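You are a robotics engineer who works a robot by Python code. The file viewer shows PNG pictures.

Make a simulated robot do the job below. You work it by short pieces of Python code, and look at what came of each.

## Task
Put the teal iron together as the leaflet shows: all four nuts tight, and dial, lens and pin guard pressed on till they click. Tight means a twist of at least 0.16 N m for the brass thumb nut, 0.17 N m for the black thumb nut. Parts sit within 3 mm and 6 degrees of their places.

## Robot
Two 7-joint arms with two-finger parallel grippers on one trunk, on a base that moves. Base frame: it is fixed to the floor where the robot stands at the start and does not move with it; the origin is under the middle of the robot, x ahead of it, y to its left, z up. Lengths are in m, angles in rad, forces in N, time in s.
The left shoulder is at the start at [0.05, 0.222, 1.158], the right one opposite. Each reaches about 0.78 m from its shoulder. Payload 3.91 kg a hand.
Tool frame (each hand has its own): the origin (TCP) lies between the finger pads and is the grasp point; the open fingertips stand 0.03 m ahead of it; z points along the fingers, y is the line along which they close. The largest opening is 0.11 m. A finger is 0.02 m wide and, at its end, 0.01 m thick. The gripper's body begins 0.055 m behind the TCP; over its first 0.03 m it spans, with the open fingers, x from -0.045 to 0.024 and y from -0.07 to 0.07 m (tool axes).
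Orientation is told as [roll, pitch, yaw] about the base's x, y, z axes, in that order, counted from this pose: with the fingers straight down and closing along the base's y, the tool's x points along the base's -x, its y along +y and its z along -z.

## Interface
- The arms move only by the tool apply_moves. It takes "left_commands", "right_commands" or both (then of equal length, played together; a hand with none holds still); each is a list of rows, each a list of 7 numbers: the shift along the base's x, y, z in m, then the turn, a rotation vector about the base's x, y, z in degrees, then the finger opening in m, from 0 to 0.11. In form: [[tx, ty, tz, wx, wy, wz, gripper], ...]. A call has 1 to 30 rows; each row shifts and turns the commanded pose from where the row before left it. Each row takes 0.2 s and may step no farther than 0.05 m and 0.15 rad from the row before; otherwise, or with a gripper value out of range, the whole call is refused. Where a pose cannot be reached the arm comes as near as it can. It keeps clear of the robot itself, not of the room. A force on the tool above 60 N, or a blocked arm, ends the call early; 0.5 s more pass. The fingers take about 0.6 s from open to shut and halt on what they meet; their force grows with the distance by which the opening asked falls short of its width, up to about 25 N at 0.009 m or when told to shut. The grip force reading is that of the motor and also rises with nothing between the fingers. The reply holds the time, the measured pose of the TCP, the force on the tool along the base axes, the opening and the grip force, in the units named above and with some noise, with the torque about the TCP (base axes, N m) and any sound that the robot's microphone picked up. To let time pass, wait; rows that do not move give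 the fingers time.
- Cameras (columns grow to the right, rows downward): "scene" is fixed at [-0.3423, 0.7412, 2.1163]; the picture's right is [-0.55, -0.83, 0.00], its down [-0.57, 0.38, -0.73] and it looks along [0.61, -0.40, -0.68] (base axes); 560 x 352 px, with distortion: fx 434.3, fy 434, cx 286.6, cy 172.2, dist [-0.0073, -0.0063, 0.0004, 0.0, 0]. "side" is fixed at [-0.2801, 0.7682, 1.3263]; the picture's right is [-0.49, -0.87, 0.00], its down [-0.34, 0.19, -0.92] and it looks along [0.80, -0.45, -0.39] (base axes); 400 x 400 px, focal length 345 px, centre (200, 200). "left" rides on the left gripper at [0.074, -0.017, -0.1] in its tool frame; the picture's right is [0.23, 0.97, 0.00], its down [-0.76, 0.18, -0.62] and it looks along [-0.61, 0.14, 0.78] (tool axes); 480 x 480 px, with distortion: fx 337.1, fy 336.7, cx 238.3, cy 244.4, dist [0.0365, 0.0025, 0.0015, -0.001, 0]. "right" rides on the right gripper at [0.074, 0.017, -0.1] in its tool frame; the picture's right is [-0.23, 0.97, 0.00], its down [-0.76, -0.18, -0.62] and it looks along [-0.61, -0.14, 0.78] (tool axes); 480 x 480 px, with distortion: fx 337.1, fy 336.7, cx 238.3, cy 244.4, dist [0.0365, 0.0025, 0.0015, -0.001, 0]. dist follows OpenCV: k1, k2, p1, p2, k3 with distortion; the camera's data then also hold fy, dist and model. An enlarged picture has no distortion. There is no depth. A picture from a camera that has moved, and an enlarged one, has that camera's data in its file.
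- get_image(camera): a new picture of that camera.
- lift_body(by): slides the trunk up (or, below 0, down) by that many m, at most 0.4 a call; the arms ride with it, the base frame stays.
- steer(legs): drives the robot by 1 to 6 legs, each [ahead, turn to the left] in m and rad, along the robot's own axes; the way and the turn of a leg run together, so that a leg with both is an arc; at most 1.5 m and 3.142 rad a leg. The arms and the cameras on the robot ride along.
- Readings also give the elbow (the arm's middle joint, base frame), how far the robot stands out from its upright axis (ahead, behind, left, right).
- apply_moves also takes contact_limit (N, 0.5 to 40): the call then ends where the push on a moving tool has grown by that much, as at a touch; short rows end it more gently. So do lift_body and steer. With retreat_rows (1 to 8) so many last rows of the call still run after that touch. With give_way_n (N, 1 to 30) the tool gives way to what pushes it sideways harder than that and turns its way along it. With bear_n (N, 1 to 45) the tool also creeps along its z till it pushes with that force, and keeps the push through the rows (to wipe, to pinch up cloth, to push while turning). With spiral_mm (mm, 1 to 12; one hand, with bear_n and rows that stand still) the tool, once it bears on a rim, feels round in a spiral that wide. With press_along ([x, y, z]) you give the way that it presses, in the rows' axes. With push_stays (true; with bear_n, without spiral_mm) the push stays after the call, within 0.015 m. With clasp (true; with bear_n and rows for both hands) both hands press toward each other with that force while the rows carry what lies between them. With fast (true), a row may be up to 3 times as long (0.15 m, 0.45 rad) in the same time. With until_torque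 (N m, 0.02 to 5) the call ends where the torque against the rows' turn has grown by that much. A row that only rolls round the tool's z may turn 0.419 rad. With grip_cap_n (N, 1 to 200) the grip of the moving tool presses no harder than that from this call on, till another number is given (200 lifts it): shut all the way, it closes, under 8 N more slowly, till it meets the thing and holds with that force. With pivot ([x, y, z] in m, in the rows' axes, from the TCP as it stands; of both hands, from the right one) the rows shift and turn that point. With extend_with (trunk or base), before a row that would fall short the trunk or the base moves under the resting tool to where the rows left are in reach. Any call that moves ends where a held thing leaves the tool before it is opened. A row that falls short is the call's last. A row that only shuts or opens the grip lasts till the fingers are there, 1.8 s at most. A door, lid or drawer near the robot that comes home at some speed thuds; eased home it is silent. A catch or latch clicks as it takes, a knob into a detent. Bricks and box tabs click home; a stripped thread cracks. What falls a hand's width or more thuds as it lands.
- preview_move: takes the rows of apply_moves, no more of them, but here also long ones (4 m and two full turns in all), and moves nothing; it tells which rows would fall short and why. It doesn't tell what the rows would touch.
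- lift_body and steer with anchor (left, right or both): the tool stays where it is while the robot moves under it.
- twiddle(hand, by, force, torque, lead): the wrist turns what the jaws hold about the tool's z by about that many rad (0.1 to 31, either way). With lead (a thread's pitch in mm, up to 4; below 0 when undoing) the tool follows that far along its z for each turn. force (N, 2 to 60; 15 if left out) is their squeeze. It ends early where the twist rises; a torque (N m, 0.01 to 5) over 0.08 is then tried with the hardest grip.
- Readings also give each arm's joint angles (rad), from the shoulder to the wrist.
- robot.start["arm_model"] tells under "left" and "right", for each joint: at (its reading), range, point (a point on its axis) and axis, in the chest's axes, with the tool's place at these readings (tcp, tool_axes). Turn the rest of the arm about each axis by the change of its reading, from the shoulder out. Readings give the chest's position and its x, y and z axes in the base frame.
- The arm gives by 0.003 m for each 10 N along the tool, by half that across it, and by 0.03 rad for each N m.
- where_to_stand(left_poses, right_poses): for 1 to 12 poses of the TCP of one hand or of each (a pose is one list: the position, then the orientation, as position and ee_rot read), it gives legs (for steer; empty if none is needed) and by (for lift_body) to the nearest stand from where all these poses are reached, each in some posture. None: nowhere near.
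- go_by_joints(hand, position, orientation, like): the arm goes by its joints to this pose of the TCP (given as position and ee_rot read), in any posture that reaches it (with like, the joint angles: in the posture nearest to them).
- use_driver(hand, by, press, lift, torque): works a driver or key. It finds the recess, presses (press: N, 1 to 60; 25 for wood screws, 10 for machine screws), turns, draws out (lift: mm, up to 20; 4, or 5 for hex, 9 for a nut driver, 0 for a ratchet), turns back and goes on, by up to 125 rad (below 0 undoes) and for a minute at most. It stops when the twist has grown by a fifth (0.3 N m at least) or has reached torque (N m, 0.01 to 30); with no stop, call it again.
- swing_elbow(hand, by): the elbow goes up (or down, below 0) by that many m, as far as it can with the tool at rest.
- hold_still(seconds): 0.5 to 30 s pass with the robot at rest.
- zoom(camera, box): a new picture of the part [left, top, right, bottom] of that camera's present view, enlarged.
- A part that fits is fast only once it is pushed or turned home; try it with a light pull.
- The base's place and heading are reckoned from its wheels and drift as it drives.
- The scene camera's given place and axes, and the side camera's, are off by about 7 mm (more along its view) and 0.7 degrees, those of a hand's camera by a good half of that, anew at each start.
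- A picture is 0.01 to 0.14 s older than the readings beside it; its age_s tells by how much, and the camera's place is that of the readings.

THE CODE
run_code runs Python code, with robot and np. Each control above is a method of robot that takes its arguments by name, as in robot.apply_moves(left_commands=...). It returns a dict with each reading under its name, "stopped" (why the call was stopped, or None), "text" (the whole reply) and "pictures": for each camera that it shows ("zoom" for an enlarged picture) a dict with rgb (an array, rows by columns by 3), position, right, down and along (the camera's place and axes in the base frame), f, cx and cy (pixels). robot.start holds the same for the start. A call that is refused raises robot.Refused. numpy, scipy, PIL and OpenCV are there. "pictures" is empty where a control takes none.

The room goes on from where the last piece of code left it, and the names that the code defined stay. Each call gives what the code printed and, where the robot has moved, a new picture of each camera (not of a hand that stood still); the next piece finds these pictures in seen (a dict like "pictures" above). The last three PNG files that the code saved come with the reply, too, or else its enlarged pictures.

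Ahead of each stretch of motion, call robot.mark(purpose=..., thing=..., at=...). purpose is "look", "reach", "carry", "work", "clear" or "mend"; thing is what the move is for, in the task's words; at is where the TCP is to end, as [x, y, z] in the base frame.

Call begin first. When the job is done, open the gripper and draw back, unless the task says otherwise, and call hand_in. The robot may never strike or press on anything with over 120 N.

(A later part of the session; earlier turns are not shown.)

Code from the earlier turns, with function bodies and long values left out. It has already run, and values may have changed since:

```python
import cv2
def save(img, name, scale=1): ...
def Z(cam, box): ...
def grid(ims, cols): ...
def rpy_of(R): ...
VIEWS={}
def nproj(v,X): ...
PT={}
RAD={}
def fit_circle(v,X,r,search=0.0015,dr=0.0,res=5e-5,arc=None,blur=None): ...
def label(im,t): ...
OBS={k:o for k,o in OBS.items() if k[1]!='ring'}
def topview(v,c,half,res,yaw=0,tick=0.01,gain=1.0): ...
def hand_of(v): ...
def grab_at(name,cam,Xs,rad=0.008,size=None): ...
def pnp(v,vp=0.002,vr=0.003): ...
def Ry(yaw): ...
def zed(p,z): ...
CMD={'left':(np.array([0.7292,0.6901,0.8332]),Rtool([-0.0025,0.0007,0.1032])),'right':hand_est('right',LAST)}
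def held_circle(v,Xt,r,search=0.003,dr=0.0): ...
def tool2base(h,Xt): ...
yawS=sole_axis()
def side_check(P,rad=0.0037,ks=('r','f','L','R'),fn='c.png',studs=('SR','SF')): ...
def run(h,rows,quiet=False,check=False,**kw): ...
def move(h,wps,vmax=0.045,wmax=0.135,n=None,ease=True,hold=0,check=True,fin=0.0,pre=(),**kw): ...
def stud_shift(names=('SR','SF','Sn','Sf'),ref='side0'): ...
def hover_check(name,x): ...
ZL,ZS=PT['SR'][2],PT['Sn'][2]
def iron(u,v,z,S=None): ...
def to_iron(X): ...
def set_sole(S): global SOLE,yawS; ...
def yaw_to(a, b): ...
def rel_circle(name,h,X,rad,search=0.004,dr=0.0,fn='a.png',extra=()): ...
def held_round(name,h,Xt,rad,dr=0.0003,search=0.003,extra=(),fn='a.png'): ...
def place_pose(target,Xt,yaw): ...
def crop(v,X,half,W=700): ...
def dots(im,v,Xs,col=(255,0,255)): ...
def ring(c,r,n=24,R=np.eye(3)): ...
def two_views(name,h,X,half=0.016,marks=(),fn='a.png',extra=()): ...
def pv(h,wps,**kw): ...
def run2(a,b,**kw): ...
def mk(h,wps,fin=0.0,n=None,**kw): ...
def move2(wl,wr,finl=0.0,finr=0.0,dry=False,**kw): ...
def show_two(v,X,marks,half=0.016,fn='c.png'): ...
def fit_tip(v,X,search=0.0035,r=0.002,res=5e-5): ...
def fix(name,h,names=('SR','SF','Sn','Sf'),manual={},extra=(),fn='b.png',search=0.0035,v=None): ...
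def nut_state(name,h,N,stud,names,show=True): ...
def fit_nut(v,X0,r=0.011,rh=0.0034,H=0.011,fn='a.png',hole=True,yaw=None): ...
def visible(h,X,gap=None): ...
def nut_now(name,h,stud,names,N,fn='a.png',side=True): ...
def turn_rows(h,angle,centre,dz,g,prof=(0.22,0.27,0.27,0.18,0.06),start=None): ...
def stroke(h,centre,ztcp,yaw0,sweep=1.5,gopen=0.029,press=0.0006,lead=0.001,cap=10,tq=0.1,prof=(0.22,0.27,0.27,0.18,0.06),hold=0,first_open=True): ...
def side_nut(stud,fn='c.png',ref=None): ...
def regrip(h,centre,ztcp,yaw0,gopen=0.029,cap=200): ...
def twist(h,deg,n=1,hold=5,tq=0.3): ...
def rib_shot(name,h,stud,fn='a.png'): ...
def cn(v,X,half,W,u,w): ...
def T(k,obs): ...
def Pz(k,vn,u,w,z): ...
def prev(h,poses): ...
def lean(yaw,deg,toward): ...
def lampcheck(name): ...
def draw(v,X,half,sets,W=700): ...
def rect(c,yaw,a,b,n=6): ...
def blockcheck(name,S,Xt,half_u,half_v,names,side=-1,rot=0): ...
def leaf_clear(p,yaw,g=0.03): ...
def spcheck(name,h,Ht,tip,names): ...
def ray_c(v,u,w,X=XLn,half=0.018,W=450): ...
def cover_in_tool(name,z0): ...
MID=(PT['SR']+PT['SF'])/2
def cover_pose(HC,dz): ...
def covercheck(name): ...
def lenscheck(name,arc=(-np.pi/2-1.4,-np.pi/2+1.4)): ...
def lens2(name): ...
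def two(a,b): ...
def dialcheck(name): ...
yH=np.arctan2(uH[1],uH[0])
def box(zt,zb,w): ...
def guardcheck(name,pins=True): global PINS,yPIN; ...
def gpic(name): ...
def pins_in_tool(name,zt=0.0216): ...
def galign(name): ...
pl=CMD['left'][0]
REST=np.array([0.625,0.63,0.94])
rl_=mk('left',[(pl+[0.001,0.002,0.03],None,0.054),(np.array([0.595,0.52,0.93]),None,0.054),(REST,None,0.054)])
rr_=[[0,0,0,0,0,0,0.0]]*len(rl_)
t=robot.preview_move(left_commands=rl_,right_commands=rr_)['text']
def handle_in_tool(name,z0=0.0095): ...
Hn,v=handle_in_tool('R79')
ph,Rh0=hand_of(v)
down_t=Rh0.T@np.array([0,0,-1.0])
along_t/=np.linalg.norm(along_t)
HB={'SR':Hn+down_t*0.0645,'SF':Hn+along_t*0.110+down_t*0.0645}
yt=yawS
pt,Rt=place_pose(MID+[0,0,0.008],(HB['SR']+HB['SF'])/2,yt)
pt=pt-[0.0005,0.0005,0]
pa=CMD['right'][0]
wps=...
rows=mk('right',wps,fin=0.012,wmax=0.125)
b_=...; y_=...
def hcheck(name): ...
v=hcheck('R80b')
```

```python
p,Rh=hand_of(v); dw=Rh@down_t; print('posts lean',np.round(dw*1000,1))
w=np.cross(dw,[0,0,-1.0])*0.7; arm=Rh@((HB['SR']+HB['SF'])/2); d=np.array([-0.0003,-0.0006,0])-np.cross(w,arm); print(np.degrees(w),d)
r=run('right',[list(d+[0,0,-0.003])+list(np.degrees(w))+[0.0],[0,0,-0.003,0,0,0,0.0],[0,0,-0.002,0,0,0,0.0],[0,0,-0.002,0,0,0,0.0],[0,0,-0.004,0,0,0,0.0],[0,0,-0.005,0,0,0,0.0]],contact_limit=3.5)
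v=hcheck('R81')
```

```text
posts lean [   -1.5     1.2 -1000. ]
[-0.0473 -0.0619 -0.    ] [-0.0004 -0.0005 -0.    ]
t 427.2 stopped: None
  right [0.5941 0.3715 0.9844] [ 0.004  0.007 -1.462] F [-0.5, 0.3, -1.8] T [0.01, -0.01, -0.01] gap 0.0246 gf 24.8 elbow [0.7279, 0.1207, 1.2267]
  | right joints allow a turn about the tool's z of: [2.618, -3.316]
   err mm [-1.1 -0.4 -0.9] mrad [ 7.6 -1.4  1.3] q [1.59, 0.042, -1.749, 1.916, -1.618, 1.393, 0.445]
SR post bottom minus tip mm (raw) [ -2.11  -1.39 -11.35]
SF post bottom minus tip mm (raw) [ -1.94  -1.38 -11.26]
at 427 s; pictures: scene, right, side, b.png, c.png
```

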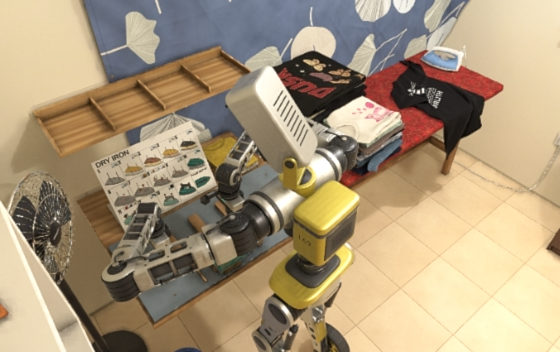

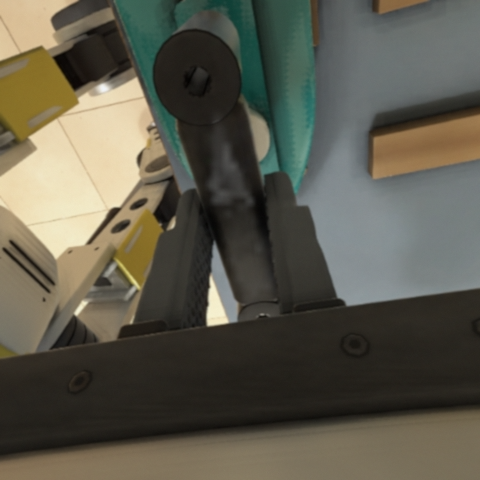

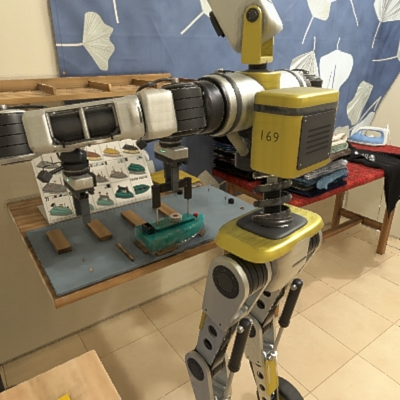

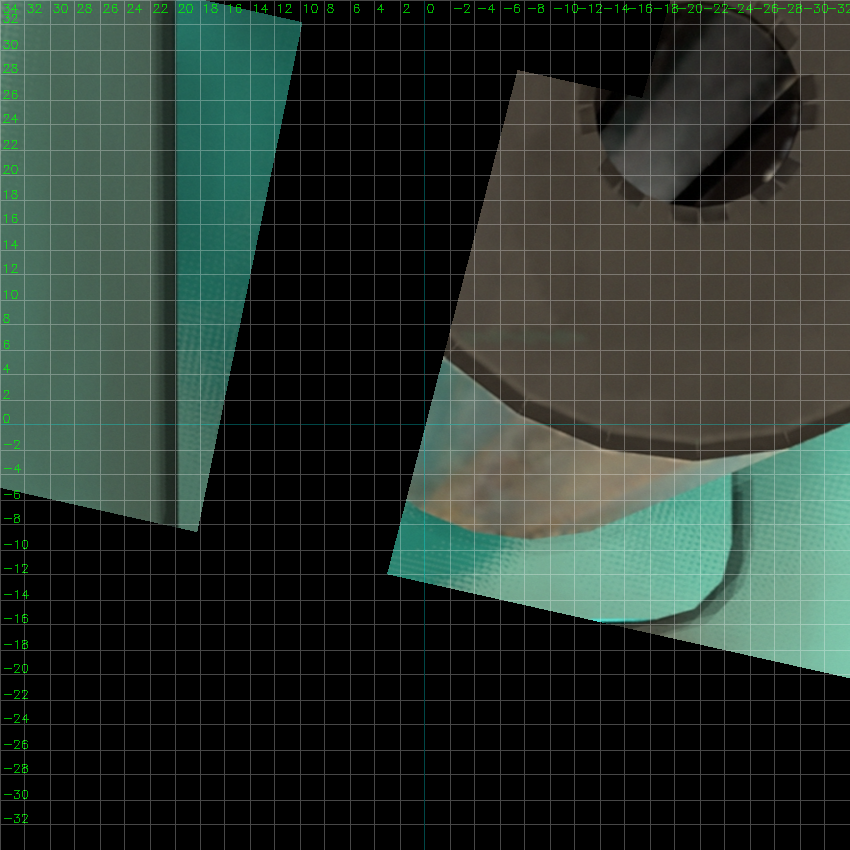

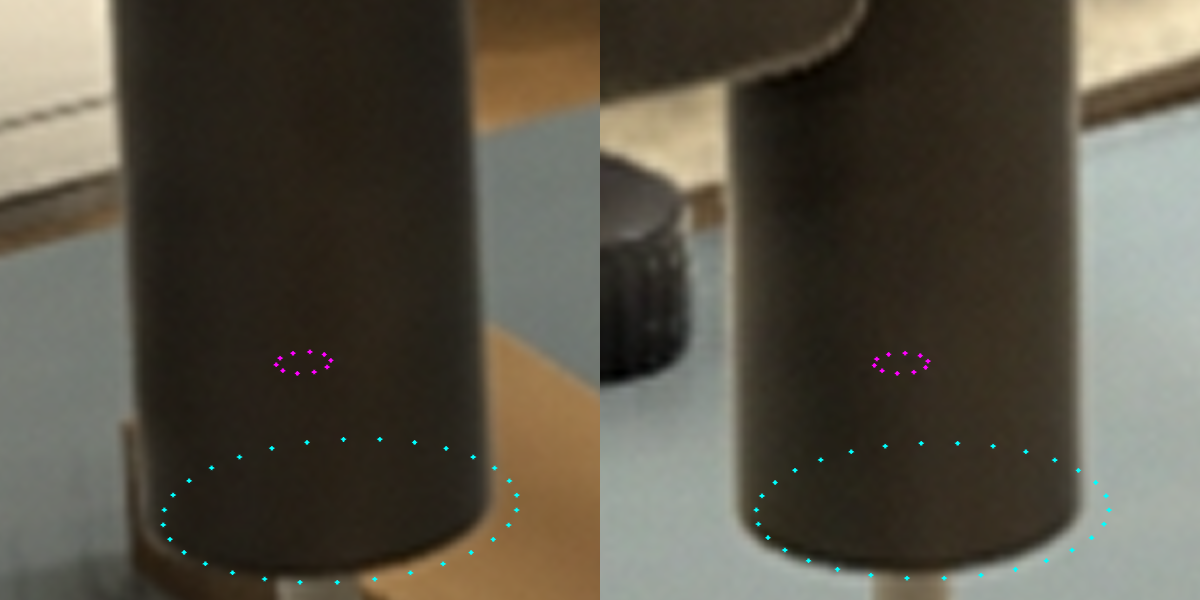

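```python
robot.mark(purpose='carry',thing='handle',at=(CMD['right'][0]-[0,0,0.063]).tolist())
r=run('right',[[0,0,-0.005,0,0,0,0.0]]*11+[[0,0,-0.003,0,0,0,0.0]]*2+[[0,0,-0.0015,0,0,0,0.0]]*3,contact_limit=4)
save(Z('side',[130,185,210,265])['rgb'],'c.png',2.2)
```

```text
t 431.2 stopped: stopped in row 16 (right hand): the force on the tool changed by as much as was asked; the commanded pose now lies on the row's line, as far along as the tool got
  right [0.5939 0.3718 0.9228] [ 0.007  0.007 -1.465] F [0.0, 0.4, 0.6] T [-0.07, -0.03, -0.01] gap 0.0246 gf 24.8 elbow [0.7212, 0.1216, 1.1924]
  | right joints allow a turn about the tool's z of: [2.618, -3.491]
  | stopped in row 16 (right hand): the force on the tool changed by as much as was asked; the commanded pose now lies on the row's line, as far along as the tool got
   err mm [-1.4 -0.6  0. ] mrad [ 8.4 -4.2 -0.8] q [1.48, 0.021, -1.873, 1.861, -1.758, 1.304, 0.449]
at 431 s; pictures: scene, right, side, c.png
```

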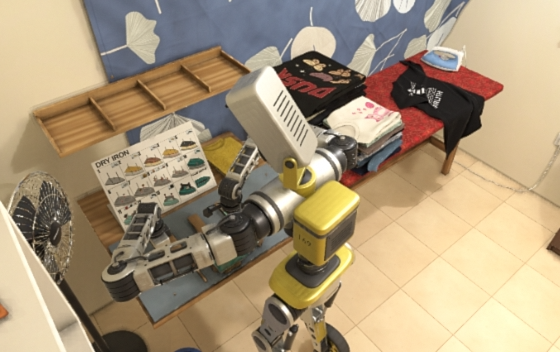

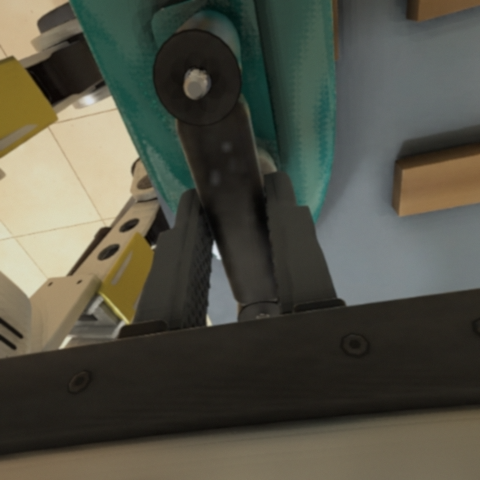

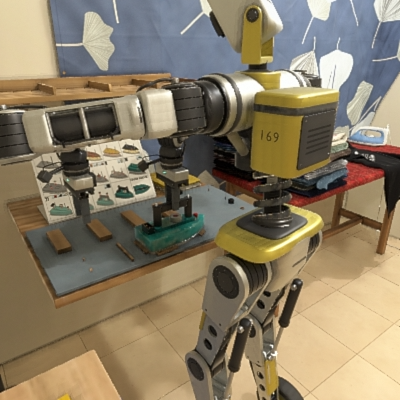

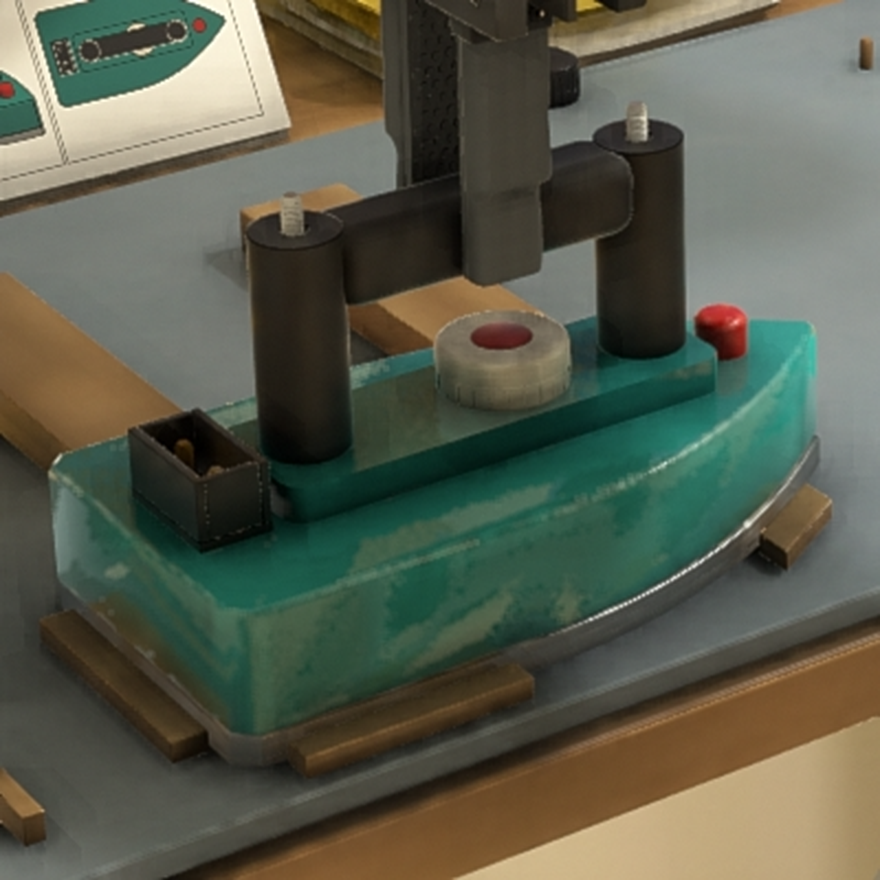

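```python
robot.mark(purpose='clear',thing='handle',at=CMD['right'][0].tolist())
r=run('right',[[0,0,0,0,0,0,0.04]])
NA=np.array([0.9135,0.1925,0.80]); NB=np.array([0.738,0.055,0.80])
vs=grab_at('side8','side',[NA,NB],rad=0.02)
ims=[]
for X,vns in ((NA,('side8','side4','R3','R40')),(NB,('side8','side6','R3','R40'))):
    for vn in vns:
        try: ims.append(label(cv2.resize(draw(VIEWS[vn],X,0.022,[ring(zed(X,0.791),0.0125,24),ring(zed(X,0.804),0.0125,24)],W=380),(380,380)),vn))
        except Exception as e: ims.append(np.zeros((380,380,3),np.uint8))
save(grid(ims,4),'a.png')
```

```text
t 431.7 stopped: None
  right [0.5939 0.3717 0.9228] [ 0.007  0.007 -1.465] F [-0.7, 0.4, -0.2] T [0.0, -0.01, 0.0] gap 0.0407 gf 0.0 elbow [0.7212, 0.1216, 1.1924]
  | right joints allow a turn about the tool's z of: [2.618, -3.491]
   err mm [-1.1 -0.5 -0. ] mrad [ 8.4 -4.5 -1.7] q [1.48, 0.021, -1.873, 1.859, -1.758, 1.304, 0.449]
at 432 s; pictures: scene, right, side, a.png
```

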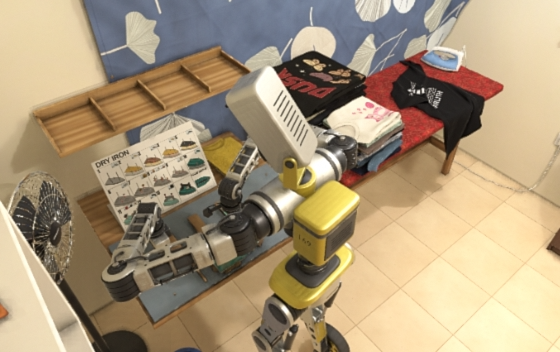

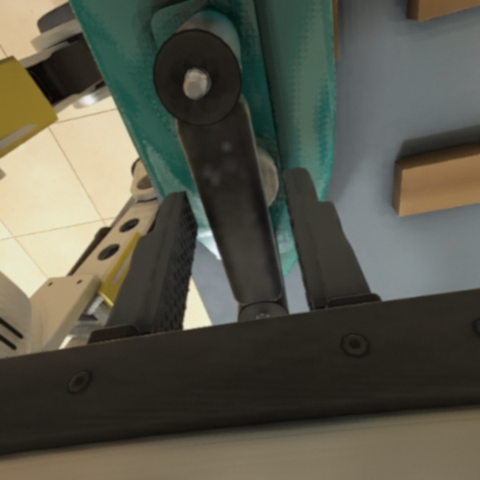

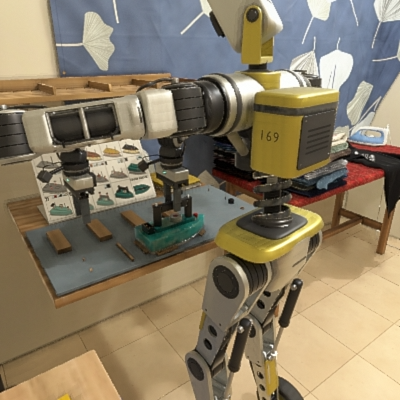

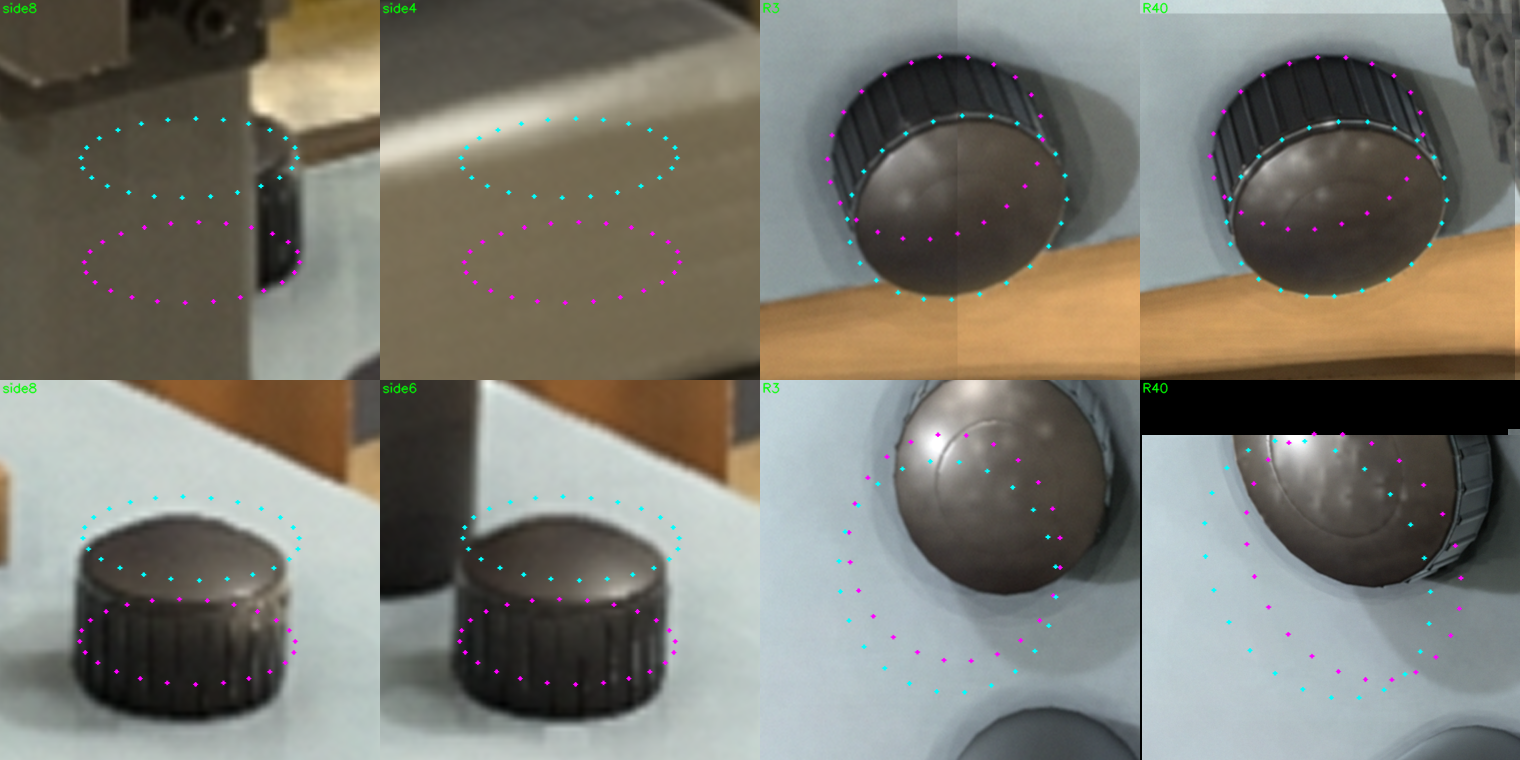

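```python
Xm,rr,sc,vis=fit_circle(VIEWS['R3'],np.array([0.728,0.061,0.804]),0.0122,0.004,dr=0.0004); print(Xm,rr)
NB=Xm.copy(); RN=0.0122
save(cv2.resize(vis,(300,300)),'b.png')
pg,Rg=place_pose(zed(NB,0.791),[0,0,0.0338],-0.7); pg=pg+[0,0.0007,0]
pa=CMD['right'][0]
wps=[(pa+[0.002,0,0.032],None,0.04),(np.array([0.66,0.32,0.955]),Ry(-1.3),0.04),(np.array([0.724,0.09,0.885]),Rg,0.038),(pg,Rg,0.038)]
rows=mk('right',wps,fin=0.018); b_=pa.copy()
for b in rows: b_=b_+b[:3]; print(np.round(b_,3))
robot.mark(purpose='reach',thing='black thumb nut',at=pg.tolist())
r=run('right',rows,check=True)
Xr,vr=rel_circle('R82','right',NB,RN,fn='a.png',dr=0.0003)
save(Z('side',[130,185,210,265])['rgb'],'c.png',2.2)
```

```text
[0.7284 0.0625 0.804 ] 0.011975
[0.596 0.372 0.944]
[0.62  0.357 0.955]
[0.652 0.33  0.955]
[0.673 0.294 0.953]
[0.687 0.254 0.947]
[0.698 0.215 0.938]
[0.707 0.176 0.926]
[0.715 0.137 0.911]
[0.722 0.1   0.892]
[0.727 0.073 0.862]
[0.728 0.063 0.843]
[0.728 0.063 0.833]
[0.728 0.063 0.828]
[0.728 0.063 0.825]
t 434.8 stopped: None
  right [0.7281 0.0621 0.8253] [ 0.007  0.007 -0.706] F [-0.1, -0.1, 0.5] T [0.0, 0.02, 0.01] gap 0.039 gf 0.0 elbow [0.6573, -0.161, 1.1879]
  | right joints allow a turn about the tool's z of: [4.189, -1.92]
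   err mm [-0.4 -1.5  0.4] mrad [ 9.   1.3 -5.7] q [1.447, 1.03, -2.18, 1.977, -1.965, 0.949, -1.096]
diam 24.25 seen at [0.7293 0.0608 0.804 ] in tool [-0.002   0.0007  0.0217]
at 435 s; pictures: scene, right, side, b.png, a.png, c.png
```

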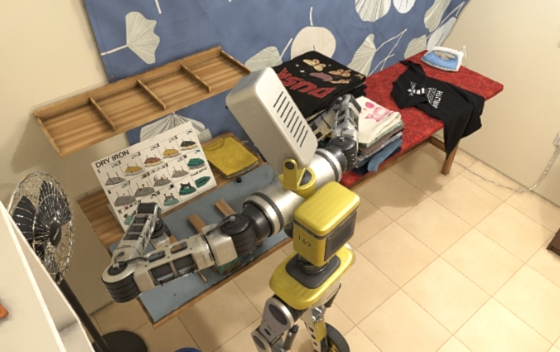

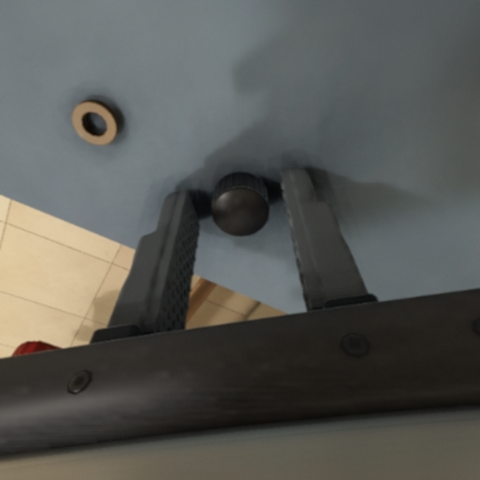

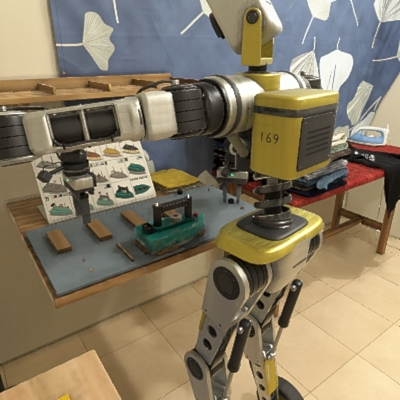

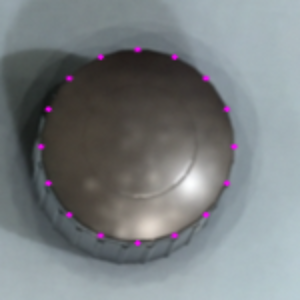

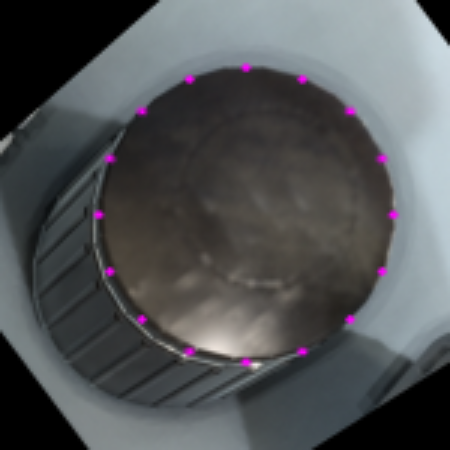

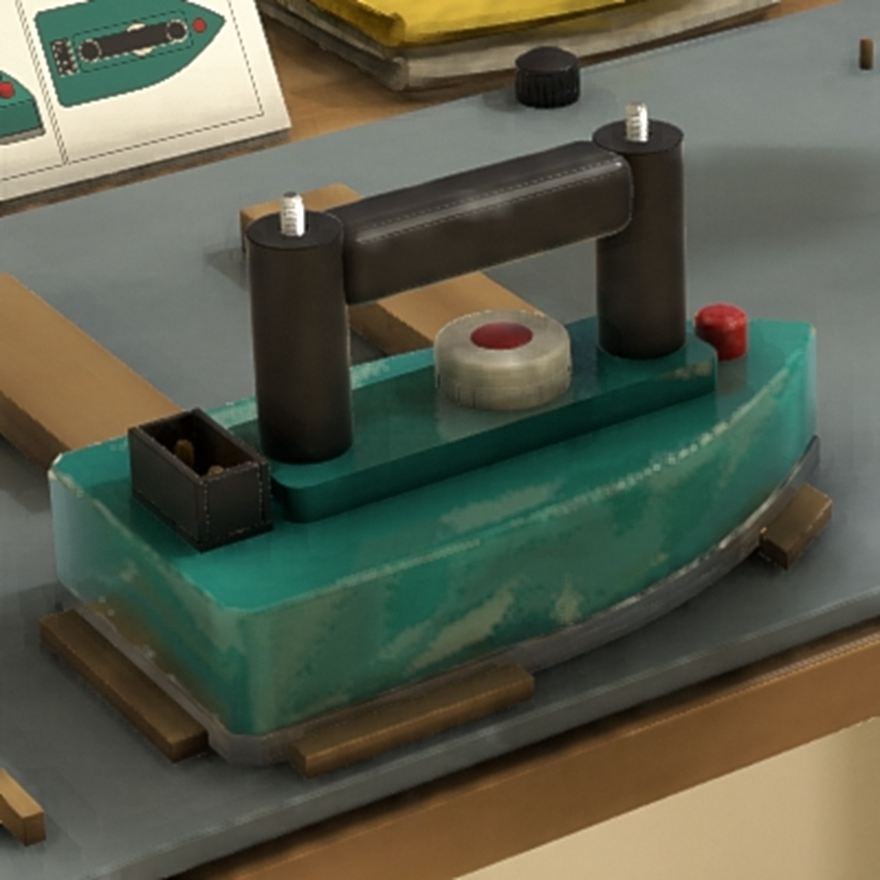

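```python
r=run('right',[[0.0012,-0.0007,-0.0004,0,0,0,0.031],[0,0,0,0,0,0,0.0]],grip_cap_n=14)
def bnut(name,N0):
    v=grab_at(name,'right',[N0],rad=0.02); p,Rh=hand_of(v); y=rpy_of(Rh)[2]
    a0=np.arctan2(np.sin(y),np.cos(y))   # arc that faces the camera
    Xa,ra,sc,v1=fit_circle(v,zed(N0,0.804),0.0121,0.003,dr=0.0003)
    Xb,rb,sc,v2=fit_circle(v,zed(N0,0.791),0.0123,0.003,arc=(a0-0.9,a0+0.9))
    print('rim',np.round((Xa-p)@Rh*1000,2),round(ra*2000,2),'base',np.round((Xb-p)@Rh*1000,2))
    save(np.hstack([cv2.resize(x,(450,450)) for x in (v1,v2)]),'a.png'); return (Xa-p)@Rh,(Xb-p)@Rh
NR,NBt=bnut('R83',Xr)
```

```text
t 435.9 stopped: None
  right [0.7274 0.0598 0.8237] [ 0.007  0.008 -0.706] F [0.4, 0.3, -0.4] T [-0.01, 0.02, -0.04] gap 0.0236 gf 12.0 elbow [0.6561, -0.1595, 1.1868]
  | right joints allow a turn about the tool's z of: [4.189, -1.92]
   err mm [-2.1 -2.  -1. ] mrad [10.1  2.4 -4.6] q [1.442, 1.028, -2.18, 1.972, -1.965, 0.944, -1.1]
rim [-1.05 -0.26 19.83] 24.2 base [-0.81 -0.25 32.83]
at 436 s; pictures: scene, right, side, a.png
```

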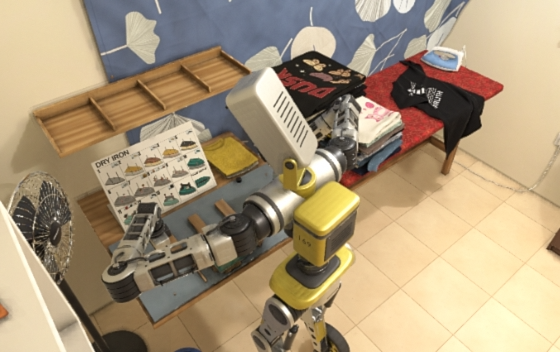

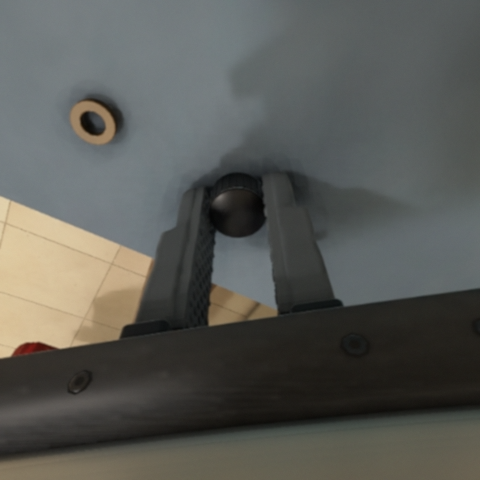

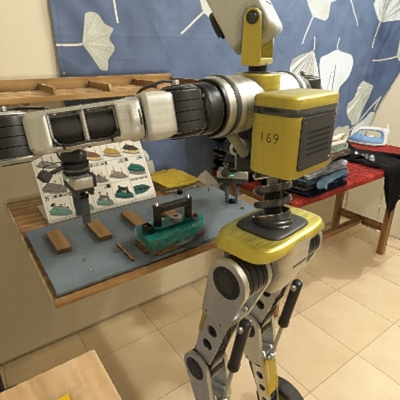

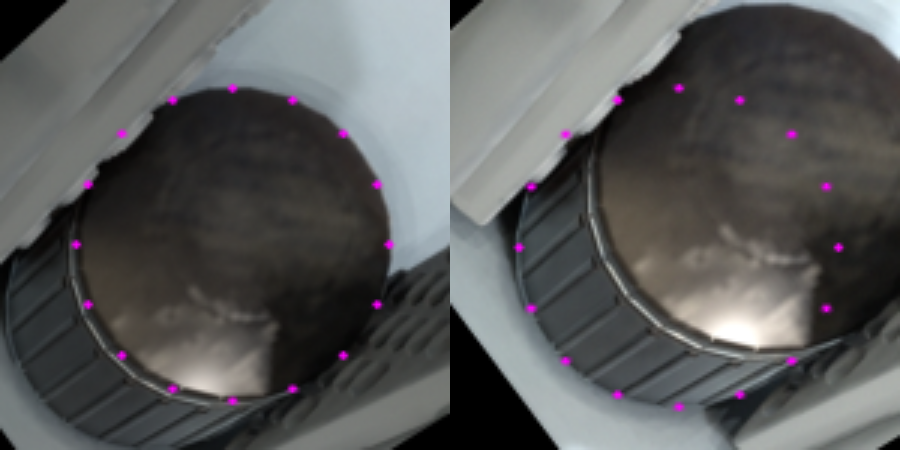

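```python
NBt=np.array([-0.0009,-0.00025,0.0328])
pt,Rt=place_pose(PT['SF']+[0,0,0.028],NBt,-0.5); pt=pt-[0.0005,0.0005,0]
pa=CMD['right'][0]
robot.mark(purpose='carry',thing='black thumb nut',at=pt.tolist())
r=move('right',[(pa+[-0.003,0.006,0.05],None,0.0),(np.array([0.68,0.18,0.965]),Ry(-0.6),0.0),(zed(pt,0.998)+[0.008,-0.016,0],Rt,0.0),(pt,Rt,0.0)],fin=0.012)
def nutcheck(name,s,first):
    global POST
    h='right'; v=grab_at(name,h,[PT[s],zed(PT[s],0.913),tool2base(h,NBt)],rad=0.018); y=rpy_of(hand_of(v)[1])[2]
    if first:
        v=fix(name,h,names=(s,),v=v,fn='b.png')
        POST,rr,sc,vis=fit_circle(v,zed(PT[s],0.913),0.0128,0.002,dr=0.0002,arc=(y-1.3,y+1.3)); print('post',np.round((POST-PT[s])*1000,2),rr)
        nutcheck.r=rr
    else:
        Xm,rr,sc,vis=fit_circle(v,POST,nutcheck.r,0.004,arc=(y-1.0,y+1.0)); v.d=np.zeros(6)
        PT['post']=POST; RAD['post']=nutcheck.r; OBS[(name,'post')]=nproj(v,Xm); pnp(v,vp=0.0009,vr=0.0015); v.obs={k:OBS.pop(k) for k in [k for k in OBS if k[0]==name]}
    p,Rh=hand_of(v); B=p+Rh@NBt; print('nut underside minus tip mm',np.round((B-PT[s])*1000,2),'hand minus command',np.round((p-CMD[h][0])*1000,1))
    a=draw(v,(B+POST)/2,0.028,[ring(PT[s],0.002,10),ring(POST,nutcheck.r,30),[p+Rh@(NBt+[0.0123*np.cos(t),0.0123*np.sin(t),0]) for t in np.linspace(0,6.28,31)]],W=600)
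    vs=grab_at('side9','side',[PT[s]+[0,0,0.008]],rad=0.03)
    b=draw(vs,PT[s]+[0,0,0.008],0.03,[ring(PT[s],0.002,10),ring(POST,nutcheck.r,30),ring(B,0.0123,30)],W=600)
    save(np.hstack([cv2.resize(a,(600,600)),cv2.resize(b,(600,600))]),'a.png'); return B-PT[s]
d=nutcheck('R84','SF',True)
```

```text
t 438.8 stopped: None
  right [0.6005 0.3145 0.983 ] [ 0.005  0.009 -0.504] F [0.8, -0.4, 0.6] T [0.01, -0.02, 0.01] gap 0.023 gf 12.1 elbow [0.7344, 0.0711, 1.2462]
  | right joints allow a turn about the tool's z of: [3.491, -2.443]
   err mm [-0.7 -0.6 -0.6] mrad [ 8.1  6.1 -4.2] q [1.658, 0.211, -1.834, 2.107, -1.621, 1.307, -0.499]
R84 pnp res mm {'SF': 0.02} d [ 0.4  0.4  0.  -1.1  1.6 -0.6]
 hand [0.5989 0.3168 0.9828] [ 0.0049  0.0104 -0.5044] minus command mm [-1.8  1.  -1.1]
post [ -2.08   0.41 -10.13] 0.012874999999999998
nut underside minus tip mm [-2.49  0.81 26.87] hand minus command [-1.8  1.  -1.1]
at 439 s; pictures: scene, right, side, b.png, a.png
```

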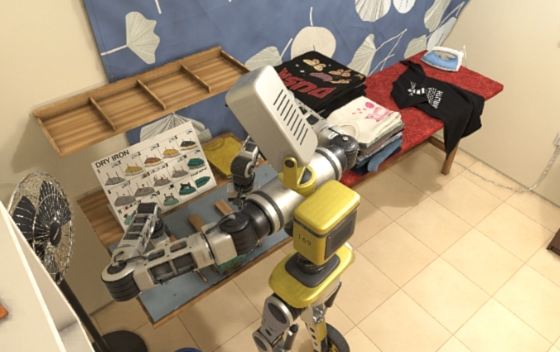

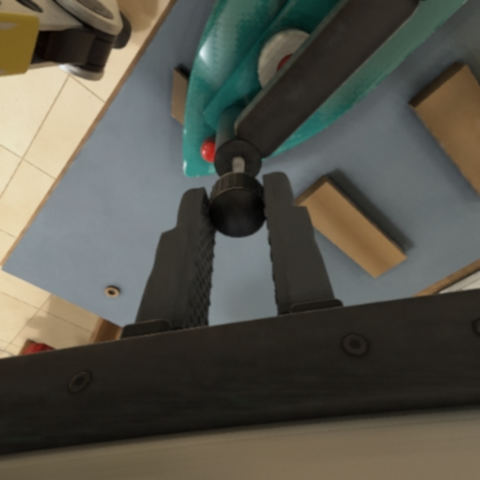

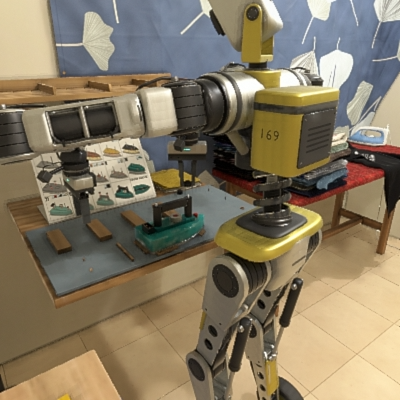

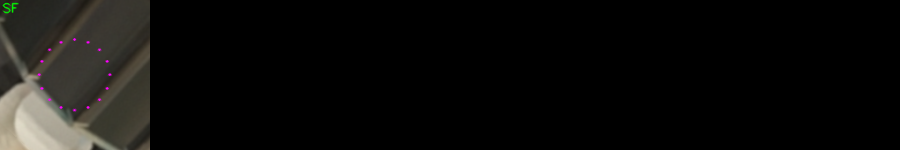

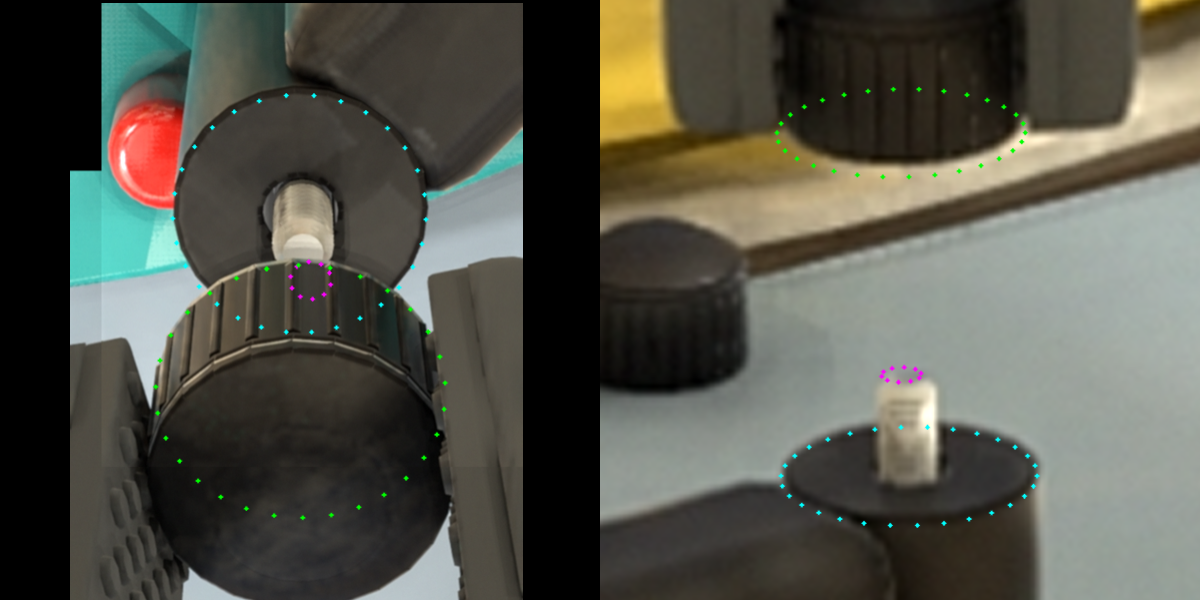

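```python
def nutcheck(name,s,first):
    global POST
    h='right'; v=grab_at(name,h,[PT[s],zed(PT[s],0.913),tool2base(h,NBt)],rad=0.018); y=rpy_of(hand_of(v)[1])[2]; v.d=np.zeros(6)
    def solve(n,Xm):
        OBS[(name,n)]=nproj(v,Xm); pnp(v,vp=0.0009,vr=0.0015); v.obs={k:OBS.pop(k) for k in [k for k in OBS if k[0]==name]}
    if first:
        Xp,rr,sc,vis0=fit_circle(v,zed(PT[s],0.913),0.0129,0.004,arc=(y-1.5,y+1.5))
        Xm,rr,sc,vis=fit_circle(v,zed(Xp,ZL),0.002,0.0009,arc=(y-1.2,y+1.2)); solve(s,Xm)
        POST,rr,sc,vis1=fit_circle(v,zed(PT[s],0.913),0.0129,0.0012,arc=(y-1.5,y+1.5)); print('post',np.round((POST-PT[s])*1000,2))
        save(np.hstack([cv2.resize(x,(300,300)) for x in (vis,vis1)]),'b.png')
    else:
        Xm,rr,sc,vis=fit_circle(v,POST,0.0129,0.004,arc=(y-1.0,y+1.0)); PT['post']=POST; RAD['post']=0.0129; solve('post',Xm)
    p,Rh=hand_of(v); B=p+Rh@NBt; print('nut underside minus tip mm',np.round((B-PT[s])*1000,2),'hand minus command',np.round((p-CMD[h][0])*1000,1))
    a=draw(v,(B+POST)/2,0.028,[ring(PT[s],0.002,10),ring(POST,0.0129,30),[p+Rh@(NBt+[0.0123*np.cos(t),0.0123*np.sin(t),0]) for t in np.linspace(0,6.28,31)]],W=600)
    vs=grab_at('side9','side',[PT[s]+[0,0,0.008]],rad=0.03)
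    b=draw(vs,PT[s]+[0,0,0.008],0.03,[ring(PT[s],0.002,10),ring(POST,0.0129,30),ring(B,0.0123,30)],W=600)
    save(np.hstack([cv2.resize(a,(600,600)),cv2.resize(b,(600,600))]),'a.png'); return B-PT[s]
d=nutcheck('R84b','SF',True)
```

```text
R84b pnp res mm {'SF': 0.02} d [ 0.2 -0.3  0.2  1.1  0.5  0.1]
post [ -0.03  -0.3  -10.13]
nut underside minus tip mm [-0.16 -0.32 27.66] hand minus command [ 0.5 -0.1 -0.3]
at 439 s; pictures: b.png, a.png
```

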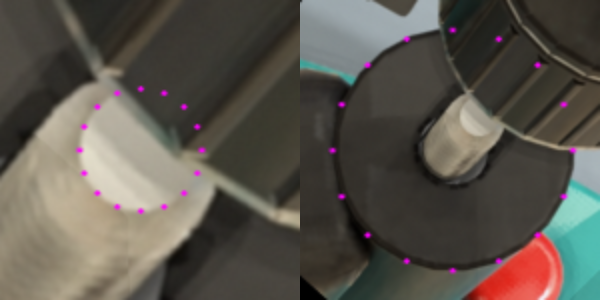

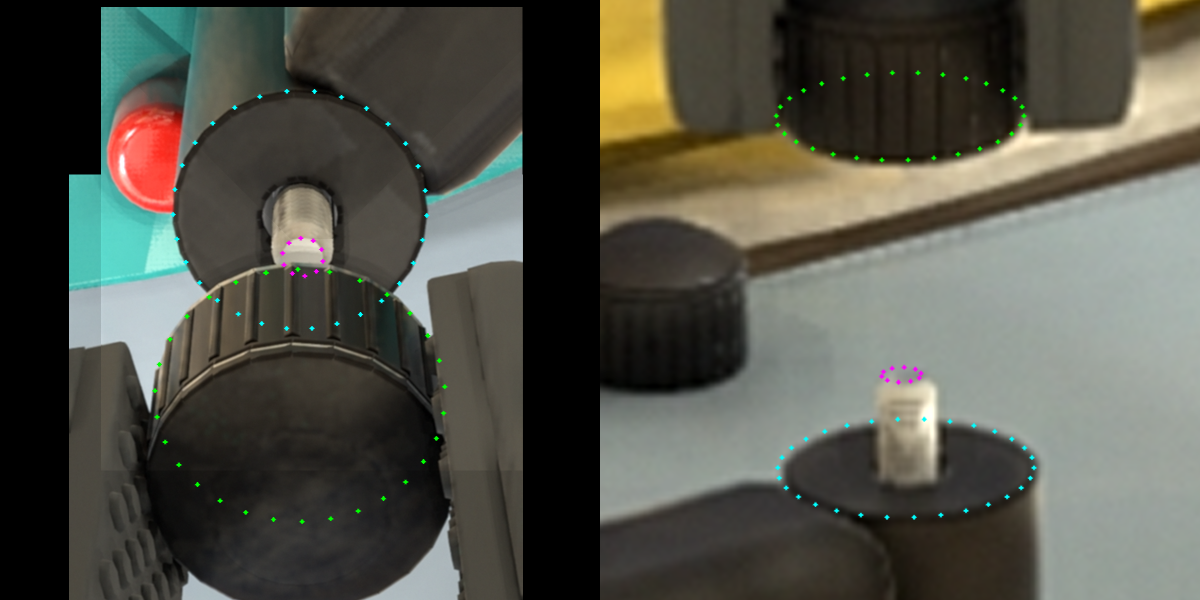

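```python
r=run('right',[[0,0,-0.005,0,0,0,0.0]]*5+[[0,0,-0.002,0,0,0,0.0]]*6,contact_limit=3)
d=nutcheck('R85','SF',False)
```

```text
t 440.9 stopped: stopped in row 8 (right hand): the force on the tool changed by as much as was asked; the commanded pose now lies on the row's line, as far along as the tool got
  right [0.5998 0.3148 0.9555] [ 0.006  0.009 -0.504] F [0.1, 0.4, -0.3] T [-0.01, -0.01, 0.01] gap 0.023 gf 12.0 elbow [0.7366, 0.0716, 1.2281]
  | right joints allow a turn about the tool's z of: [3.491, -2.443]
  | stopped in row 8 (right hand): the force on the tool changed by as much as was asked; the commanded pose now lies on the row's line, as far along as the tool got
   err mm [-1.2 -0.6  0. ] mrad [ 9.3  5.4 -5.2] q [1.606, 0.199, -1.89, 2.087, -1.698, 1.272, -0.487]
R85 pnp res mm {'post': 0.01} d [ 0.1 -0.3  0.2  1.1  0.4  0.2]
nut underside minus tip mm [-1.01 -0.9   0.28] hand minus command [-0.3 -0.7  0.3]
at 441 s; pictures: scene, right, side, a.png
```

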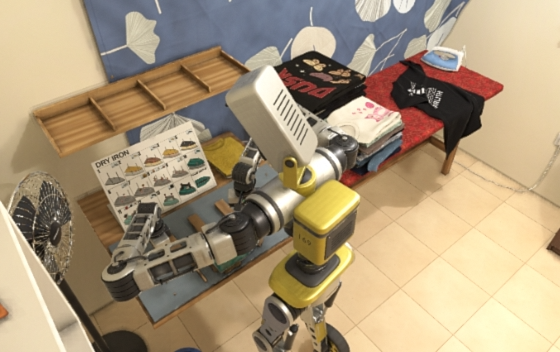

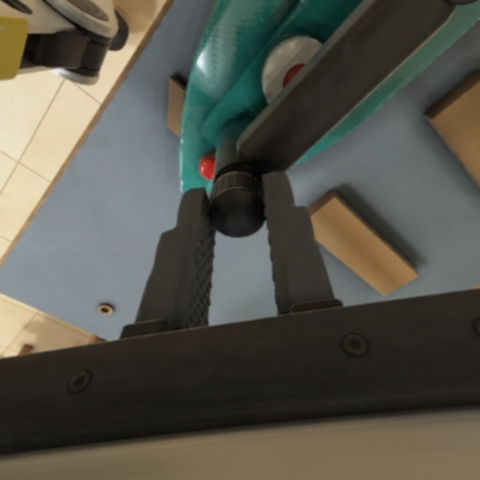

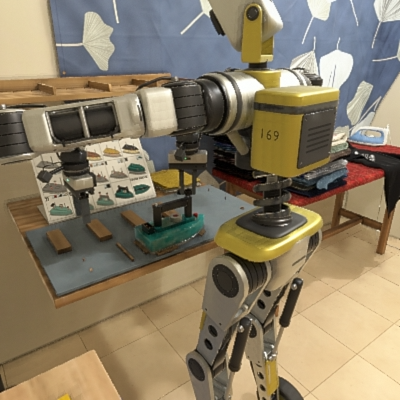

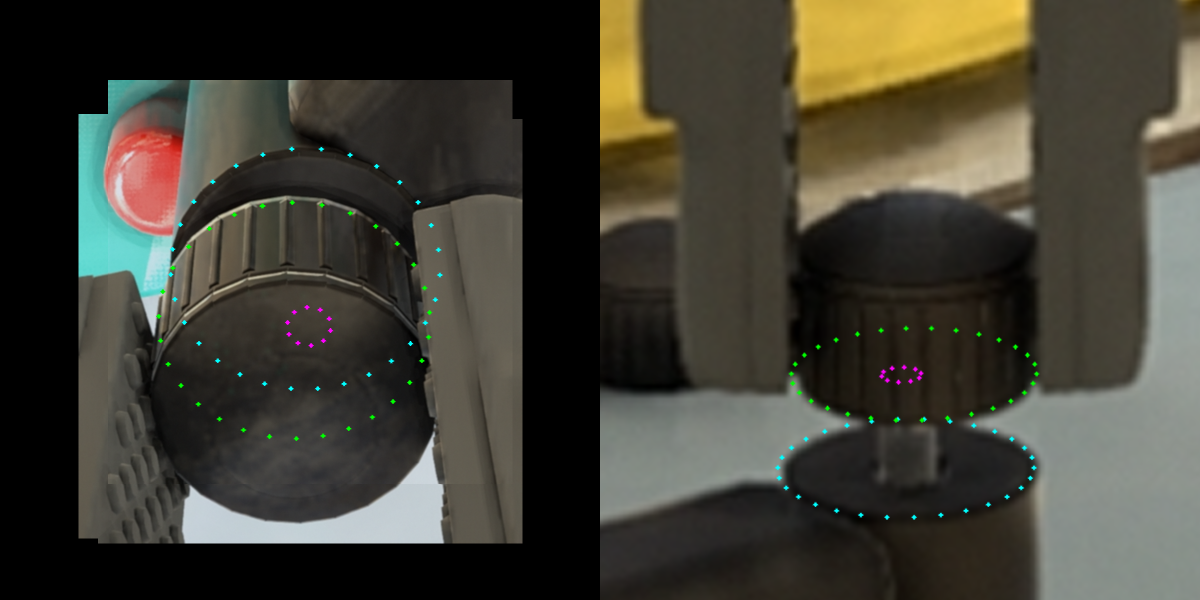

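```python
NBt=np.array([-0.0005,-0.00025,0.0328])
r=run('right',[[0.0006,0.0004,-0.0003,0,0,0,0.0],[0.0004,0.0002,-0.0007,0,0,0,0.0]]+[[0,0,-0.0015,0,0,0,0.0]]*6,contact_limit=4)
d=nutcheck('R86','SF',False)
```

```text
t 442.7 stopped: stopped in row 7 (right hand): the force on the tool changed by as much as was asked; the commanded pose now lies on the row's line, as far along as the tool got
  right [0.6001 0.3145 0.9498] [-0.002  0.007 -0.503] F [-0.5, -3.0, 1.3] T [0.02, -0.03, 0.01] gap 0.023 gf 14.8 elbow [0.7337, 0.0723, 1.2285]
  | right joints allow a turn about the tool's z of: [3.665, -2.443]
  | stopped in row 7 (right hand): the force on the tool changed by as much as was asked; the commanded pose now lies on the row's line, as far along as the tool got
   err mm [-1.4 -1.2  0. ] mrad [ 2.5  6.5 -5.2] q [1.595, 0.194, -1.901, 2.073, -1.707, 1.269, -0.492]
R86 pnp res mm {'post': 0.02} d [ 0.4  0.2  0.1 -0.2  2.2 -0.5]
nut underside minus tip mm [-1.92  1.2  -6.01] hand minus command [-1.9  0.8 -0.2]
at 443 s; pictures: scene, right, side, a.png
```

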